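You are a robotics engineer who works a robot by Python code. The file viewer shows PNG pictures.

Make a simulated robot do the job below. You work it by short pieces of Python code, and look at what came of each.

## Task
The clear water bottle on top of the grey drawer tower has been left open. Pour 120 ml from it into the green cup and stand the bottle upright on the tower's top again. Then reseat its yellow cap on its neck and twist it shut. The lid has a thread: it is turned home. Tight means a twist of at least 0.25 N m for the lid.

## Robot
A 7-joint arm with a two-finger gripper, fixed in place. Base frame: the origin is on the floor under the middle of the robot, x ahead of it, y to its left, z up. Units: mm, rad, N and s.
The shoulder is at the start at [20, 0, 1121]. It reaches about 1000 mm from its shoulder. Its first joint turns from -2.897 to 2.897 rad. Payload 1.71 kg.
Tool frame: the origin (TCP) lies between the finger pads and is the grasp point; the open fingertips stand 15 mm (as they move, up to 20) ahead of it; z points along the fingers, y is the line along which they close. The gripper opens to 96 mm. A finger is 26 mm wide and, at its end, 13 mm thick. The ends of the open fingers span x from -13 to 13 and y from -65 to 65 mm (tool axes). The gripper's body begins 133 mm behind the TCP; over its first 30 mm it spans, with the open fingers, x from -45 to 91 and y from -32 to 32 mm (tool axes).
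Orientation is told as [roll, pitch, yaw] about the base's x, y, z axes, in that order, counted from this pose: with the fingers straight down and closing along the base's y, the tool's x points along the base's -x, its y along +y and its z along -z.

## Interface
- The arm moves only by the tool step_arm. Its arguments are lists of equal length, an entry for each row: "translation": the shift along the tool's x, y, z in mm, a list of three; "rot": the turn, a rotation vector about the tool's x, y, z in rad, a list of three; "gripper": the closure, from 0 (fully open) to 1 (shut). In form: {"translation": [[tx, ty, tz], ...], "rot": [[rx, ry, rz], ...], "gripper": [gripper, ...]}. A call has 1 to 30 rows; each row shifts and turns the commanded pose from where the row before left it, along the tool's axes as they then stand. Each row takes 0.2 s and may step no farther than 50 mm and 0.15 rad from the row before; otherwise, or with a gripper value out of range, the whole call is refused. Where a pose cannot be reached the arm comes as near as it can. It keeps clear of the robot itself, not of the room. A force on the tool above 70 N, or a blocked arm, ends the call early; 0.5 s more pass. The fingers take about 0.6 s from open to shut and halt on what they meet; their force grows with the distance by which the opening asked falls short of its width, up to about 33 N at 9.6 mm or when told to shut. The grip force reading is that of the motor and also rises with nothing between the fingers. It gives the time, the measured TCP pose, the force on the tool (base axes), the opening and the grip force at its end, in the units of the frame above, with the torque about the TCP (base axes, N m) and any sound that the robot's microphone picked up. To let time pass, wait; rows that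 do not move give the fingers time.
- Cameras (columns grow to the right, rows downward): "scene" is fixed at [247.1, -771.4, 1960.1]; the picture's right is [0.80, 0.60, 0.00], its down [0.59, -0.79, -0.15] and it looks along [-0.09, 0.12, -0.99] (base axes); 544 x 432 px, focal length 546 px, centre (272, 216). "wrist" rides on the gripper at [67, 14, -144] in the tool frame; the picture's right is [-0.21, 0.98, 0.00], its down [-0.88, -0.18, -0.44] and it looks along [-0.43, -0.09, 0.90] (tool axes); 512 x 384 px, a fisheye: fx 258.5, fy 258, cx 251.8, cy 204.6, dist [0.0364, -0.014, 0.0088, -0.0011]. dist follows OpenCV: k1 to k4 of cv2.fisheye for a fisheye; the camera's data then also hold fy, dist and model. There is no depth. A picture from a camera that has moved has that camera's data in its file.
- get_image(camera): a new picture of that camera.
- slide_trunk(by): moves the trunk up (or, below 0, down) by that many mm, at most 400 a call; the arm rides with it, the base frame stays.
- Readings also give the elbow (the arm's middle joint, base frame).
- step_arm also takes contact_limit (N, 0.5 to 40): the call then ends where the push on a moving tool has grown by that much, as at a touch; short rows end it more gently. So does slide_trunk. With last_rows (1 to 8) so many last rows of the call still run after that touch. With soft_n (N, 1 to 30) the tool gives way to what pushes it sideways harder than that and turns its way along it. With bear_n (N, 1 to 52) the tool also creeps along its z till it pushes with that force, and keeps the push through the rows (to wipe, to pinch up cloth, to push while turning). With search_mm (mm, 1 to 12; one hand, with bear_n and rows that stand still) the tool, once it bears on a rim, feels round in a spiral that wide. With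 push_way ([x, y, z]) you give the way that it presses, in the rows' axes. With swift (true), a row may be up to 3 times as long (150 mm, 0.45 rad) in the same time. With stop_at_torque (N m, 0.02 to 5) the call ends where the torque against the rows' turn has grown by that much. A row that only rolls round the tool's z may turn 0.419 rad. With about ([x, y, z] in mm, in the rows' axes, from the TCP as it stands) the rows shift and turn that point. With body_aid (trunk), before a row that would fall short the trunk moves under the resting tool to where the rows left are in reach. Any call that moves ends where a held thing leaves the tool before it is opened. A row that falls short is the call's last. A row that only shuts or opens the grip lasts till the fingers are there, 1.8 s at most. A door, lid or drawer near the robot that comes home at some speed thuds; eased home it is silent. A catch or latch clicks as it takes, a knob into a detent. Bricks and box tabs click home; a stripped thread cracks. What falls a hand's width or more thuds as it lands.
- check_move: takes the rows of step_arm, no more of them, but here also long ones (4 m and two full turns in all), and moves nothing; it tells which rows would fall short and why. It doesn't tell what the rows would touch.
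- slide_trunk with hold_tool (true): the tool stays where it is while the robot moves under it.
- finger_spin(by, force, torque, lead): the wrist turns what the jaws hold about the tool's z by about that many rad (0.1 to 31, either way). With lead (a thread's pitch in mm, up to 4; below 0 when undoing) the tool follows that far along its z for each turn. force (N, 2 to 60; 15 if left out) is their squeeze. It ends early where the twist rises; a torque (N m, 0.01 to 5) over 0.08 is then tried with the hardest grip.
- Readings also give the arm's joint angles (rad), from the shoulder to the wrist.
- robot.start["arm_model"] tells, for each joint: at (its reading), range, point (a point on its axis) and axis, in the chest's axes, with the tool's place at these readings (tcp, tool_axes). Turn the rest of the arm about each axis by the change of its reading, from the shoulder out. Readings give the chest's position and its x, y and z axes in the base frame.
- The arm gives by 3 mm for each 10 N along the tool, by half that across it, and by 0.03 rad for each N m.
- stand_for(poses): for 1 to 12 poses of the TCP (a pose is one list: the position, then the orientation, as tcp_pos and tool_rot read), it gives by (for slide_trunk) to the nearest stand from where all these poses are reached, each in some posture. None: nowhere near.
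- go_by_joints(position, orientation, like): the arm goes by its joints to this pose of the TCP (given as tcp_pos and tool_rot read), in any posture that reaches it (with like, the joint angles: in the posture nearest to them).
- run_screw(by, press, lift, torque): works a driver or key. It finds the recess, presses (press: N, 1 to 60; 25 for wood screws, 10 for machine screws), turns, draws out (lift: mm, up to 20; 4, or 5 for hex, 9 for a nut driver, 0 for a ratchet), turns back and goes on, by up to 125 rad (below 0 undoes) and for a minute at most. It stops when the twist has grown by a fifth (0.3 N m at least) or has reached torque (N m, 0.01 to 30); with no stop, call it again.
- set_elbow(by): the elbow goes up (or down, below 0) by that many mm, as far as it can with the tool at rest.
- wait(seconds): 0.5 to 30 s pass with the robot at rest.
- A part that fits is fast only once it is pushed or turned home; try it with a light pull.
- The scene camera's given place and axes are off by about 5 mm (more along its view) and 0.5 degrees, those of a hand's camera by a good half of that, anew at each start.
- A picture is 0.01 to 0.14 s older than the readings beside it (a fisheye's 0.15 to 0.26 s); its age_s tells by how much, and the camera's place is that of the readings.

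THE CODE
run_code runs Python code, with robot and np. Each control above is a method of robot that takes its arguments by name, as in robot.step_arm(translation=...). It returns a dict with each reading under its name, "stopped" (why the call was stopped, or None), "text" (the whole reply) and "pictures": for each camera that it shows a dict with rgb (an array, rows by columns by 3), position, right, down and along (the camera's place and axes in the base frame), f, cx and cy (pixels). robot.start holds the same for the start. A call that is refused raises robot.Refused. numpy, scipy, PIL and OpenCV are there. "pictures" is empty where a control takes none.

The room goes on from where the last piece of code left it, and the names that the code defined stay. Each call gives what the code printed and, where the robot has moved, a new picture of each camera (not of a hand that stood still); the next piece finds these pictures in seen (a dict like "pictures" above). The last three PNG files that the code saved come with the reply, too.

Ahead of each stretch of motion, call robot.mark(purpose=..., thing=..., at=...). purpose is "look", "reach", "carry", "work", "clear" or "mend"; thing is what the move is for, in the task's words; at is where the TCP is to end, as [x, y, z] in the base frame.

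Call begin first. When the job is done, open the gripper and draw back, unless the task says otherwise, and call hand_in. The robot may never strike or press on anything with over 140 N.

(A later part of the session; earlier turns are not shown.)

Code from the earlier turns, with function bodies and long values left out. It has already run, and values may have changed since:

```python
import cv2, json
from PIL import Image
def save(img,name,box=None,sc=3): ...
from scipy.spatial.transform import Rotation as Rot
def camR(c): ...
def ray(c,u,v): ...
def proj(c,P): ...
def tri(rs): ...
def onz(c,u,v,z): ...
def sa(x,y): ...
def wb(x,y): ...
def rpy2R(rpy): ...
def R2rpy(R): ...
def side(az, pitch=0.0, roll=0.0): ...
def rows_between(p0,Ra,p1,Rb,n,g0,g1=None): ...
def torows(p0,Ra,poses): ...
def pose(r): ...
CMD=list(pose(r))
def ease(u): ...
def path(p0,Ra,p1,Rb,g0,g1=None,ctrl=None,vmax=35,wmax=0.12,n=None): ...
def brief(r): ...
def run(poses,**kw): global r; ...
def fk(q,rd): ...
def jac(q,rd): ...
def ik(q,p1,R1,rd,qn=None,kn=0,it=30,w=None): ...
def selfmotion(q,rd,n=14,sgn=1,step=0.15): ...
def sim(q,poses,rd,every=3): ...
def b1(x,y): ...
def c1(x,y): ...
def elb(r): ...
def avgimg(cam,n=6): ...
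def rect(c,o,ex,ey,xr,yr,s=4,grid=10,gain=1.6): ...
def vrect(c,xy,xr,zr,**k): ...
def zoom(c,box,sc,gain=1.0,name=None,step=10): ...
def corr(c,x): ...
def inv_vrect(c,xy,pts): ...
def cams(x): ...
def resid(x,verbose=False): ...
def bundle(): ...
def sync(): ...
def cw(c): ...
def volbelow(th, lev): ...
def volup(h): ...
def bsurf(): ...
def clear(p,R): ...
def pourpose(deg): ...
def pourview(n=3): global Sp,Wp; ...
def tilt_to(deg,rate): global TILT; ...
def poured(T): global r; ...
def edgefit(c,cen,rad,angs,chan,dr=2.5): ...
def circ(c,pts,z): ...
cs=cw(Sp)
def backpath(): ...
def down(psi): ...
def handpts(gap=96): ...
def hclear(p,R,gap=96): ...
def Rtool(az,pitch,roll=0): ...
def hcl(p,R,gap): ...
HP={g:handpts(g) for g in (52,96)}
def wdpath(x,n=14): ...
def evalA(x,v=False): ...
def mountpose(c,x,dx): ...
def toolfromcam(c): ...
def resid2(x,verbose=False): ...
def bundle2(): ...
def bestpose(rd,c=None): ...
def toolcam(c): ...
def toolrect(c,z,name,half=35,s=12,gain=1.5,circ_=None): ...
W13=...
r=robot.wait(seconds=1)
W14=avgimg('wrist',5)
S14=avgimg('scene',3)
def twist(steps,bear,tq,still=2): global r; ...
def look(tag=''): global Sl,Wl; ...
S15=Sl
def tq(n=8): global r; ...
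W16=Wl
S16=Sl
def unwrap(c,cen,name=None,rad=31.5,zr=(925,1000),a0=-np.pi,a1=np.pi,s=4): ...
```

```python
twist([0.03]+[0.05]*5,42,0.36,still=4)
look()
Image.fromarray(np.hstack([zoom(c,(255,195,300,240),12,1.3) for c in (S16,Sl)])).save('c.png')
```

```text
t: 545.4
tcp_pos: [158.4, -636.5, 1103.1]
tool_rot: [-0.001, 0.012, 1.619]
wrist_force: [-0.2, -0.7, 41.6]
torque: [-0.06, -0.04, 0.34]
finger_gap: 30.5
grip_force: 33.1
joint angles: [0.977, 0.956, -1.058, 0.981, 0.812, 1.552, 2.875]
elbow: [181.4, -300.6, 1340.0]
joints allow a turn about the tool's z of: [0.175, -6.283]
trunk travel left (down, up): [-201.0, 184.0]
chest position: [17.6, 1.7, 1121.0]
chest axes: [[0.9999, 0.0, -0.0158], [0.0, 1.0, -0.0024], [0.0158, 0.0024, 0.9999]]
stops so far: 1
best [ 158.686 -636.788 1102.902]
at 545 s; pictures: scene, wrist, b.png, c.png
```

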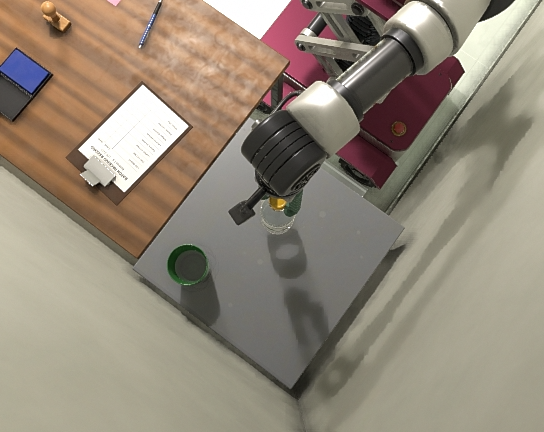

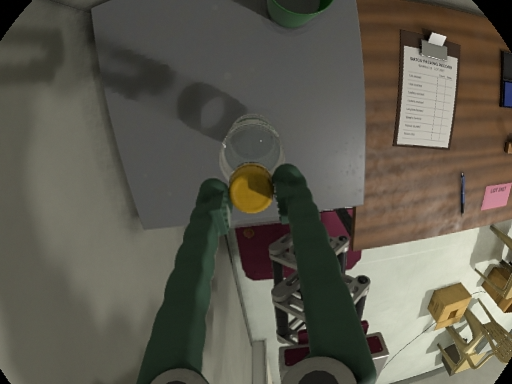

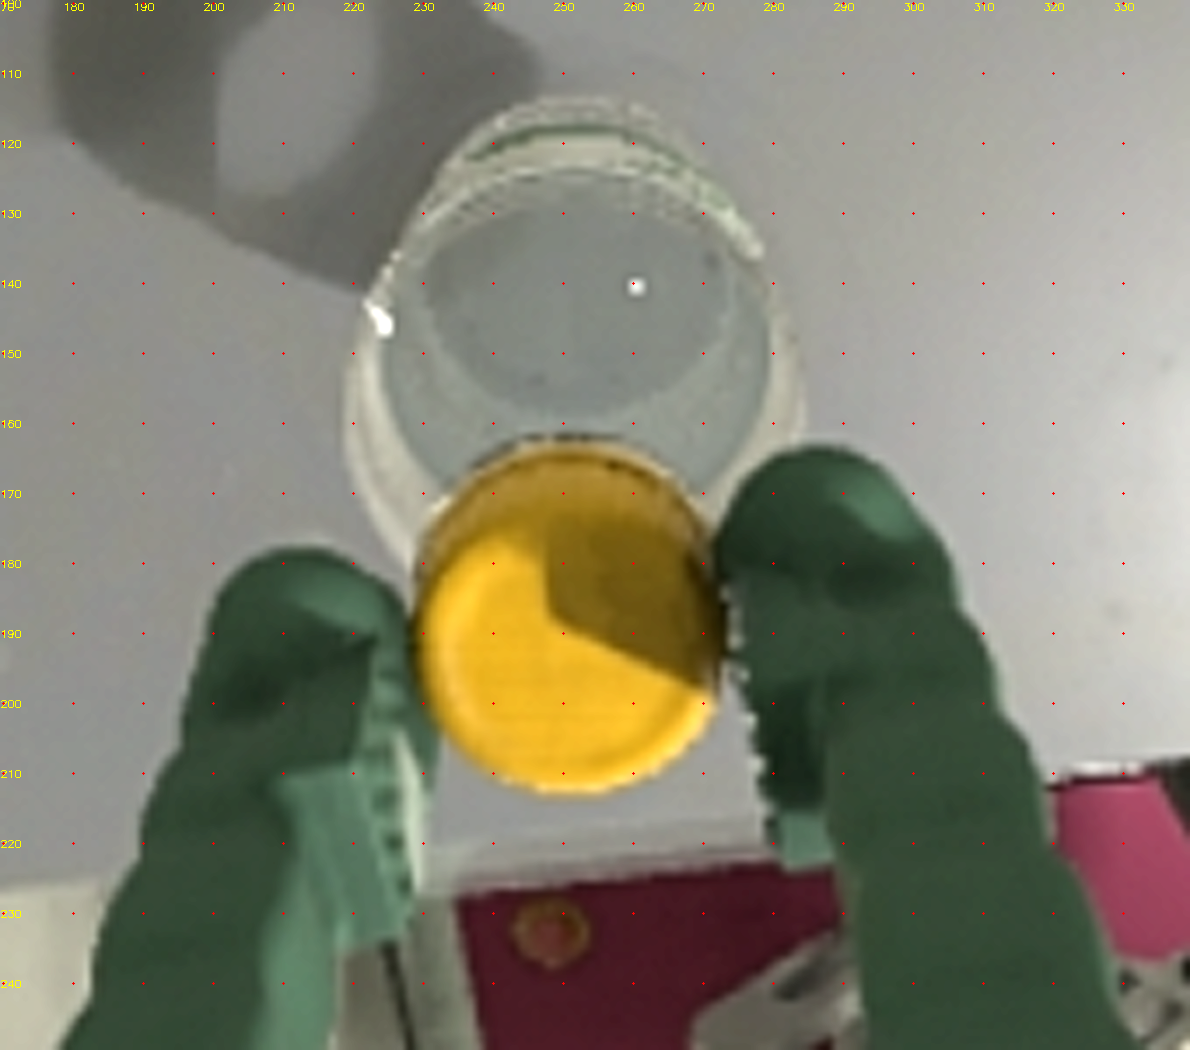

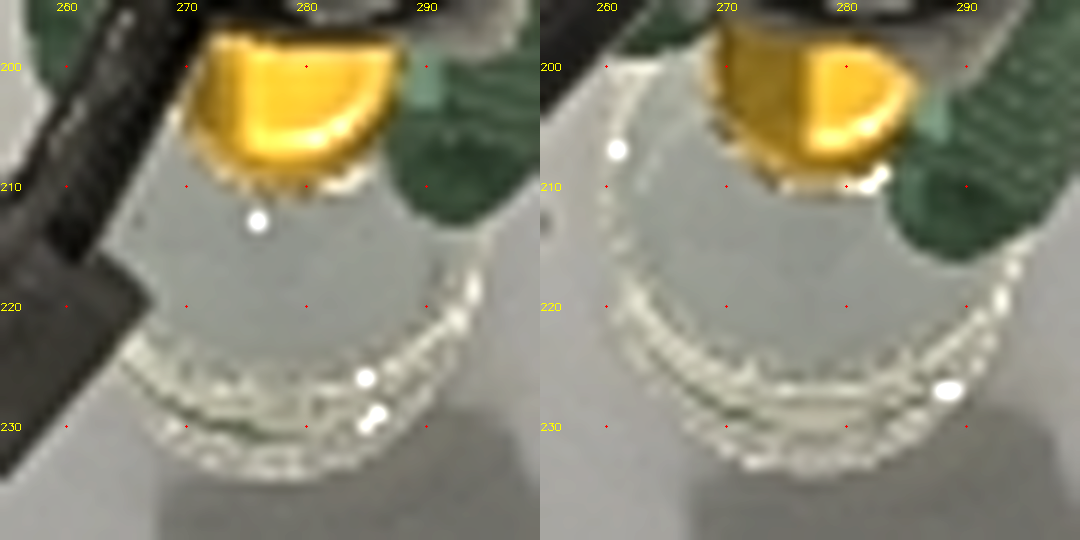

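```python
robot.mark(purpose='clear',thing='yellow cap and bottle',at=[60,-610,1150])
r=robot.step_arm(translation=[[0,0,0]]*8,rot=[[0,0,0]]*8,gripper=[1.0]*8,bear_n=2)
print(r['text'])
r=robot.wait(seconds=0.6);brief(r)
look()
```

```text
t: 547.1
tcp_pos: [159.4, -638.7, 1104.2]
tool_rot: [0.004, 0.0, 1.601]
wrist_force: [-1.6, -0.5, 2.7]
mean force: [-0.6, -0.05, 8.64]
torque: [-0.22, 0.11, -0.01]
finger_gap: 30.5
grip_force: 33.0
joint angles: [0.983, 0.96, -1.056, 0.965, 0.806, 1.569, 2.901]
elbow: [180.6, -299.2, 1335.6]
joints allow a turn about the tool's z of: [0.175, -6.283]
trunk travel left (down, up): [-201.0, 184.0]
chest position: [18.6, 0.9, 1122.0]
chest axes: [[0.9999, 0.0, -0.0164], [0.0, 1.0, -0.0001], [0.0164, 0.0001, 0.9999]]
stops so far: 1
{'t': 547.7, 'tcp_pos': [159.6, -638.6, 1104.1], 'tool_rot': [0.002, 0.0, 1.601], 'wrist_force': [-0.9, -1.0, 2.9], 'mean force': [-1.09, -0.76, 2.67], 'torque': [-0.21, 0.09, -0.02], 'finger_gap': 30.5, 'grip_force': 32.4, 'joint angles': [0.983, 0.958, -1.056, 0.965, 0.806, 1.569, 2.901], 'elbow': [180.6, -299.2, 1335.6]}
best [ 159.902 -637.84  1103.915]
at 548 s; pictures: scene, wrist, b.png, c.png
```

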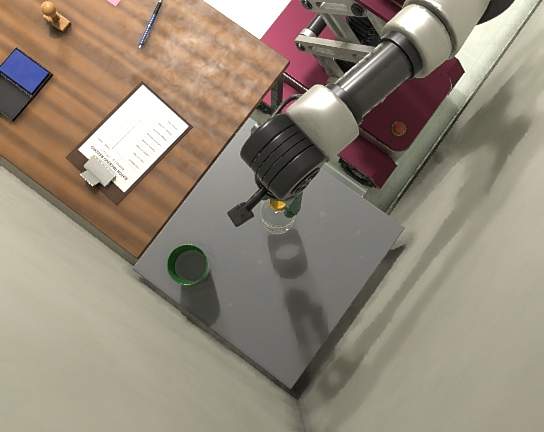

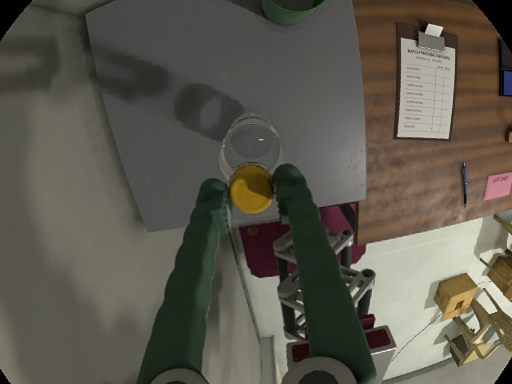

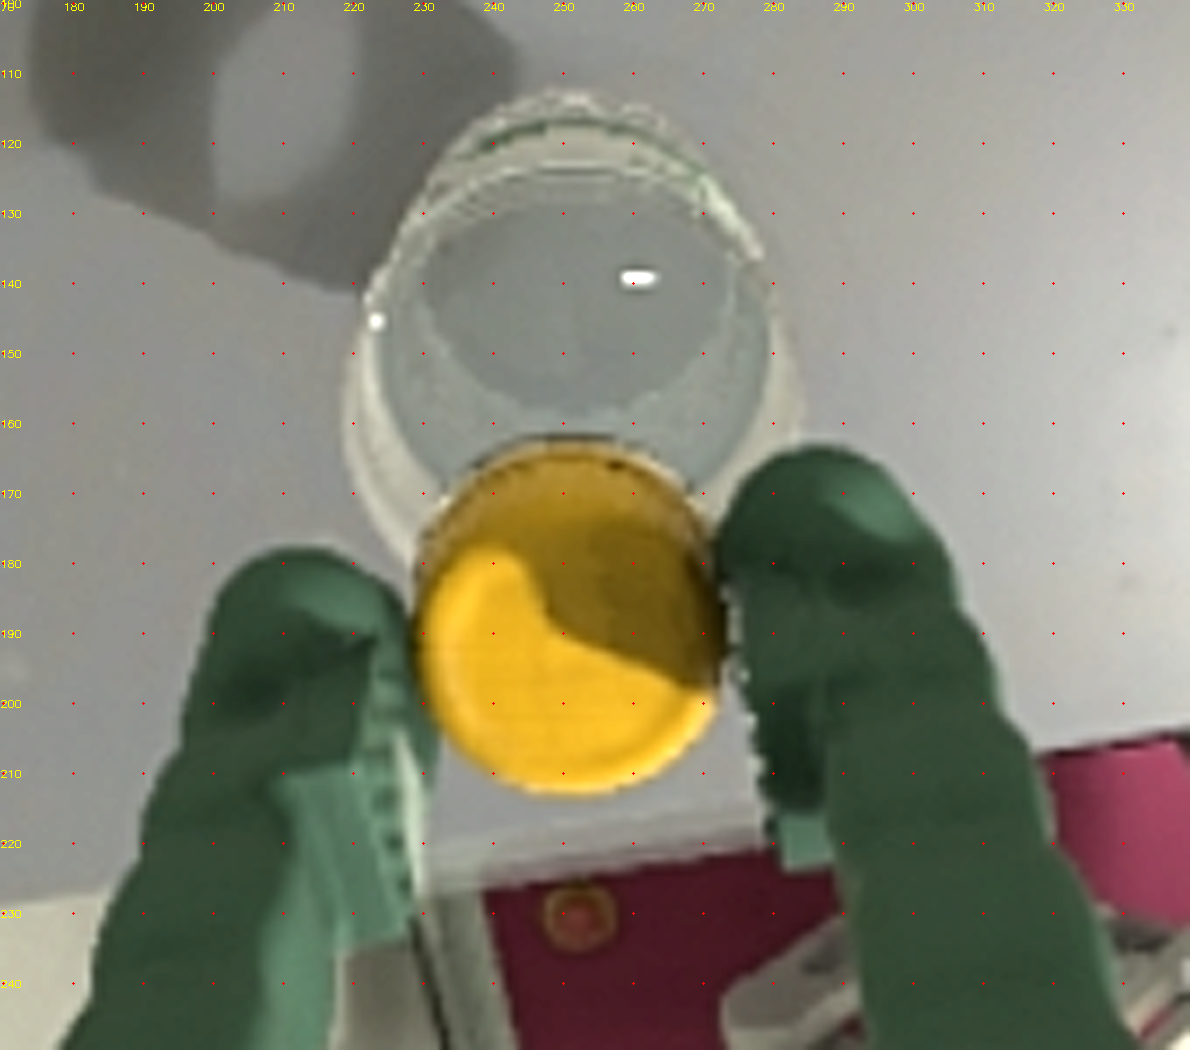

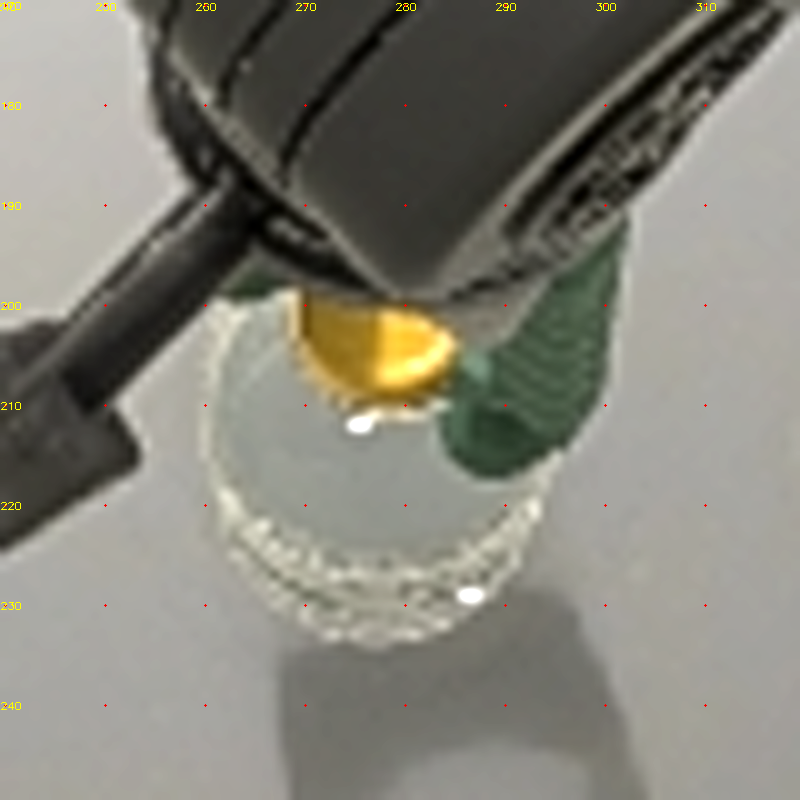

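```python
CMD[:]=[bestpose(r,Wl)[0],pose(r)[1]]
p0,Ra=CMD
Rend=Rot.from_rotvec([0,-0.45,0]).as_matrix()@down(-0.2)
pend=np.array([70,-625,1140.])
ps=[(p0,Ra,g) for g in (0.66,0.5,0.3)]+path(p0,Ra,pend,Rend,0.3,0.0,ctrl=[p0+[0,0,55],p0+[-35,5,55]],vmax=20,wmax=0.08)
B1=np.array([159.5,-638.5]);HP[67]=handpts(67)
for x in ps[2:]: print(x[0].round(0),hcl(x[0]-[0,0,4],x[1],67).round(0),end=' ')
print();q=sim(np.array(r['joint angles']),ps,r,every=3);print(Rend)
ck=robot.check_move(**torows(p0,Ra,ps))['text'];print(ck)
```

```text
[ 160. -638. 1104.] [ 13. 208. 179.] [ 160. -638. 1108.] [ 15. 213. 179.] [ 159. -638. 1119.] [ 21. 222. 180.] [ 155. -637. 1132.] [ 31. 233. 184.] [ 148. -636. 1143.] [ 42. 241. 192.] [ 136. -634. 1150.] [ 51. 245. 205.] [ 120. -632. 1151.] [ 55. 244. 221.] [ 103. -630. 1149.] [ 56. 240. 240.] [  86. -627. 1145.] [ 57. 234. 257.] [  75. -626. 1142.] [ 60. 229. 269.] [  70. -625. 1140.] [ 61. 227. 274.] 
1 [ 160. -638. 1104.] [ 0.99  0.96 -1.05  0.95  0.81  1.57  2.91] elbow [ 202. -302. 1334.] wrist [ 160. -638. 1361.]
4 [ 160. -638. 1108.] [ 1.    0.96 -1.05  0.95  0.81  1.58  2.9 ] elbow [ 199. -302. 1336.] wrist [ 157. -637. 1365.]
7 [ 148. -636. 1143.] [ 1.08  0.89 -0.99  0.94  0.88  1.64  2.81] elbow [ 167. -302. 1357.] wrist [ 107. -634. 1397.]
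10 [ 103. -630. 1149.] [ 1.23  0.84 -0.91  1.02  0.97  1.67  2.6 ] elbow [ 121. -306. 1371.] wrist [  14. -628. 1390.]
13 [  70. -625. 1140.] [ 1.32  0.84 -0.86  1.05  1.02  1.69  2.47] elbow [  93. -313. 1370.] wrist [ -42. -625. 1371.]
[[ 0.179 -0.882  0.435]
 [-0.98  -0.199  0.   ]
 [ 0.086 -0.426 -0.9  ]]
every row is in reach
at 548 s; pictures: scene, wrist
```

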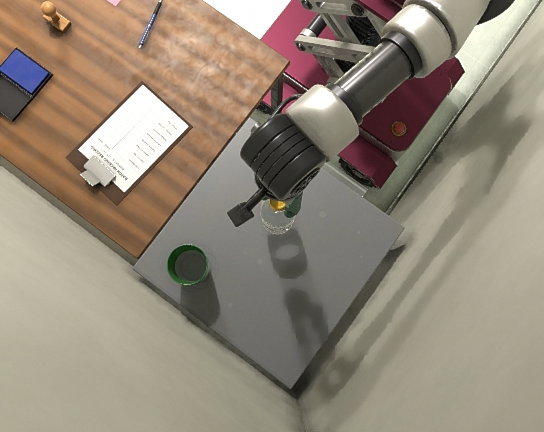

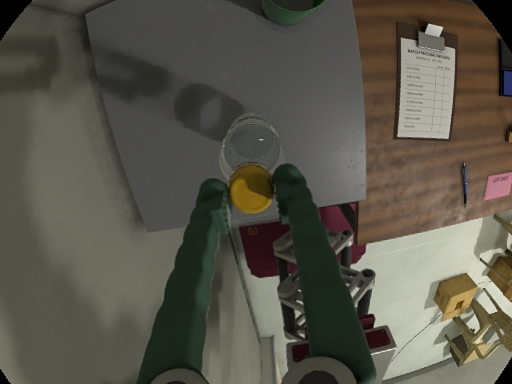

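```python
robot.mark(purpose='clear',thing='yellow cap and bottle',at=pend.tolist())
run(ps);print(elb(r),r['chest position'])
r=robot.wait(seconds=1.5)
Wf=avgimg('wrist',6);Sf=avgimg('scene',6)
Image.fromarray(np.hstack([vrect(cw(Wf),B1,(-30,30),(1050,1120),s=10,grid=10),vrect(cw(Wf),B1,(-50,50),(850,1130),s=2.5,grid=0)])).save('a.png')
zoom(Sf,(125,110,410,395),4,1.2,'b.png',step=50)
f=Sf['rgb'].astype(float)
wat3=edgefit(cs,(190.3,265.4),15.8,np.radians(np.arange(120,290,5)),f[...,0]+f[...,2],2)
for z in (925,930): print('water',z,*circ(cs,wat3,z))
zoom(Sf,(160,238,215,292),14,1.5,'c.png');
```

```text
{'t': 551.6, 'tcp_pos': [70.3, -625.6, 1136.6], 'tool_rot': [-0.446, 0.079, 1.752], 'wrist_force': [0.8, -0.1, -0.1], 'torque': [-0.02, 0.0, 0.01], 'finger_gap': 94.7, 'grip_force': 0.0, 'joint angles': [1.323, 0.843, -0.846, 1.059, 1.011, 1.688, 2.473], 'elbow': [69.5, -314.9, 1369.3]}
err [ 0.3 -0.6 -3.4] [ 0.004 -0.007  0.003]
[  93. -314. 1370.] [18.6, 0.7, 1122.0]
view [0.936 0.353 0.   ] ex [ 0.353 -0.936  0.   ] cam [   5.167 -696.727 1270.311] dist 164.95200396888973
view [0.936 0.353 0.   ] ex [ 0.353 -0.936  0.   ] cam [   5.167 -696.727 1270.311] dist 164.95200396888973
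water 925 [  84.212 -815.665   31.263] 0.32945081576386387
water 930 [  84.987 -815.448   31.114] 0.32781360863182035
at 553 s; pictures: scene, wrist, a.png, b.png, c.png
```

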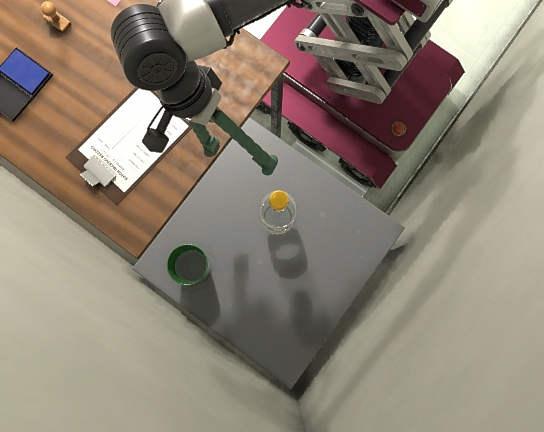

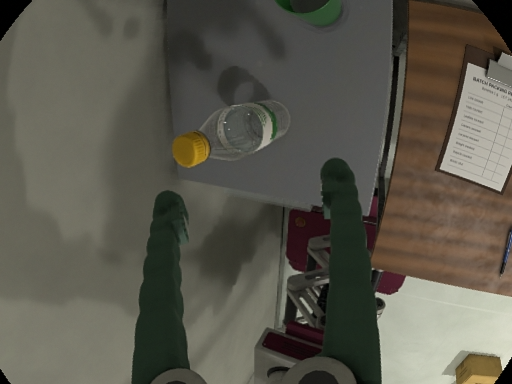

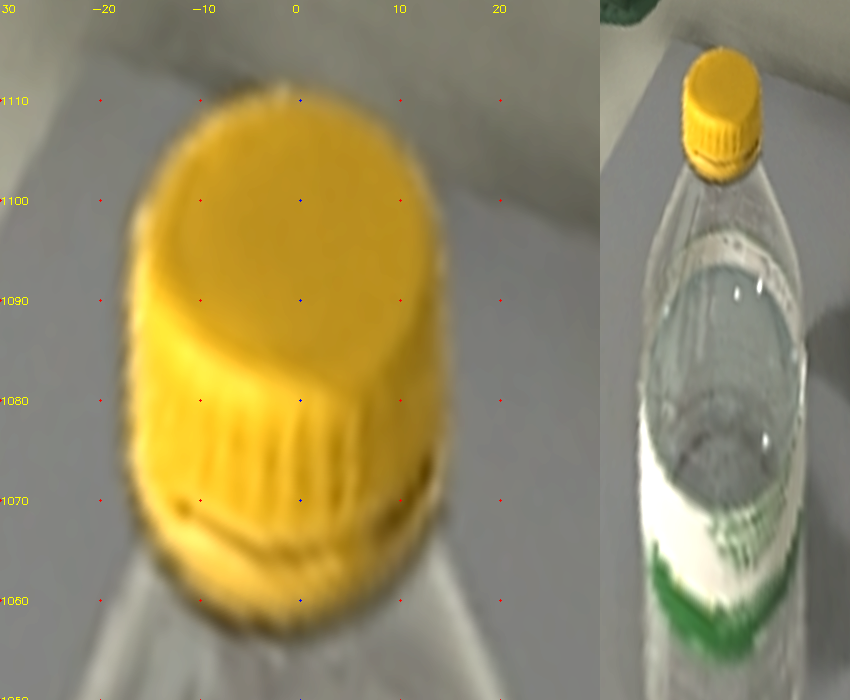

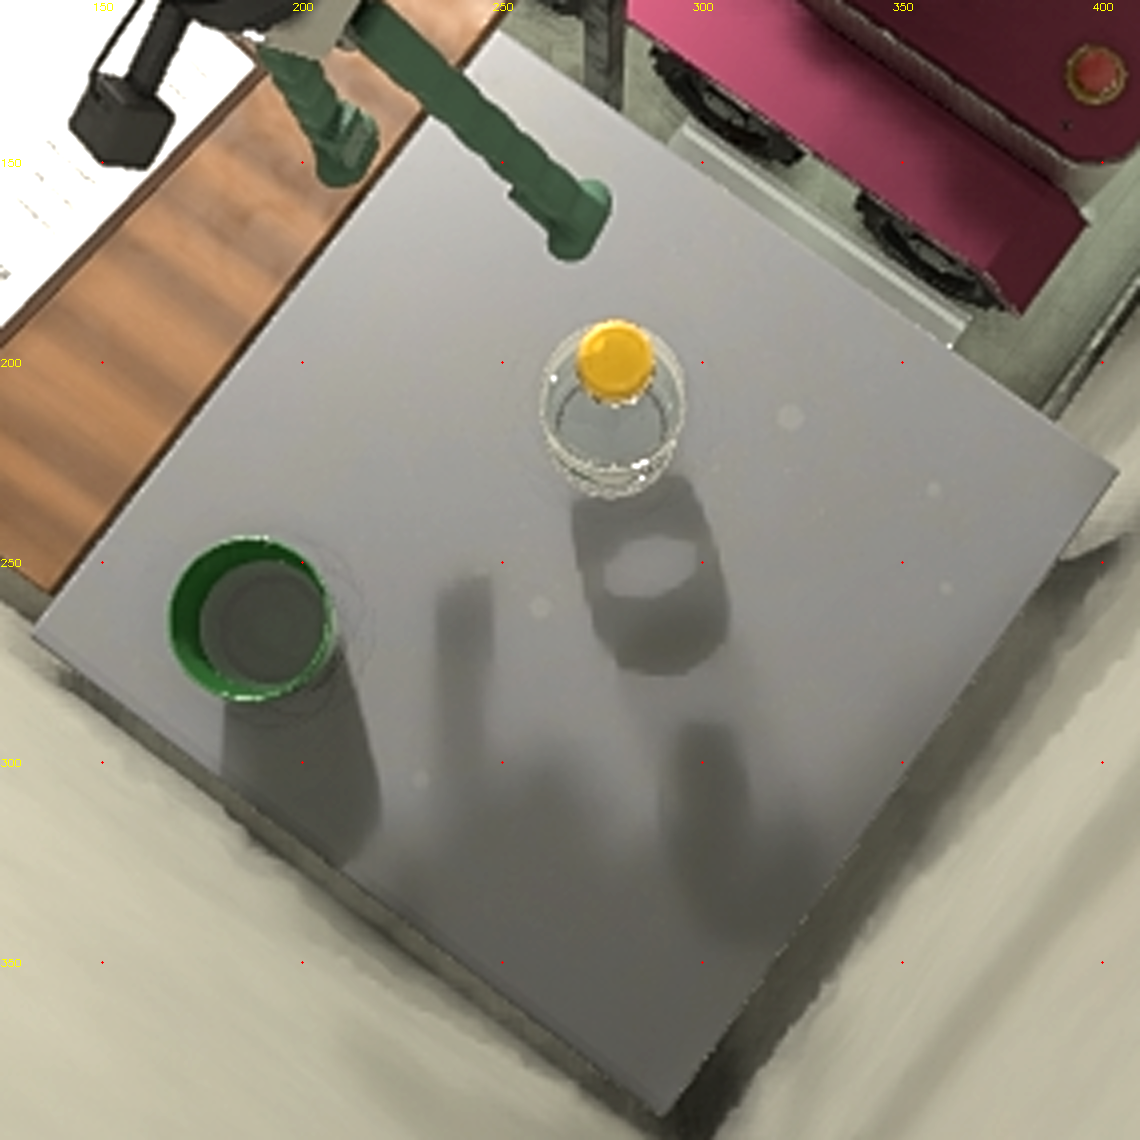

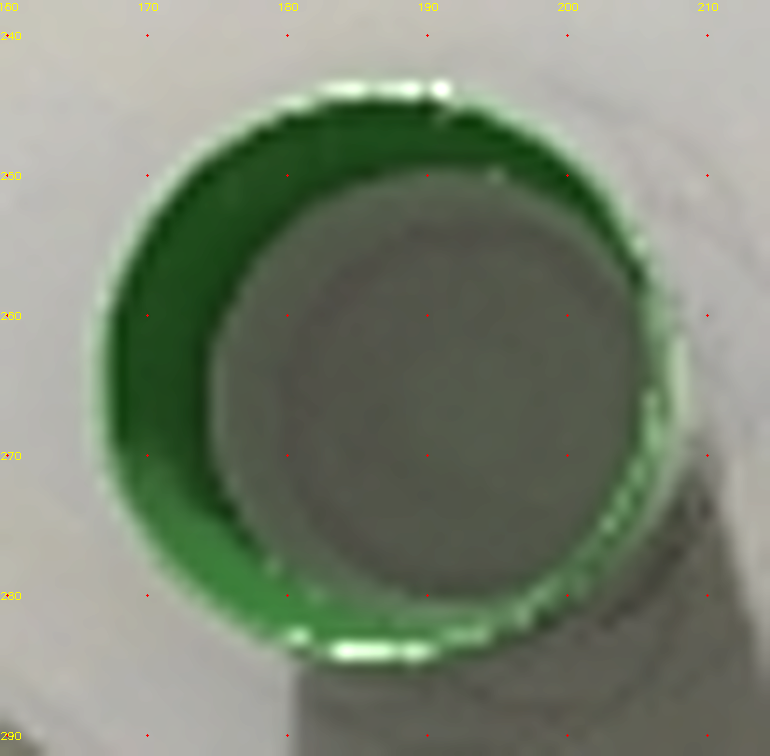

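Request:
hand_in()

```text
Handed in.
```

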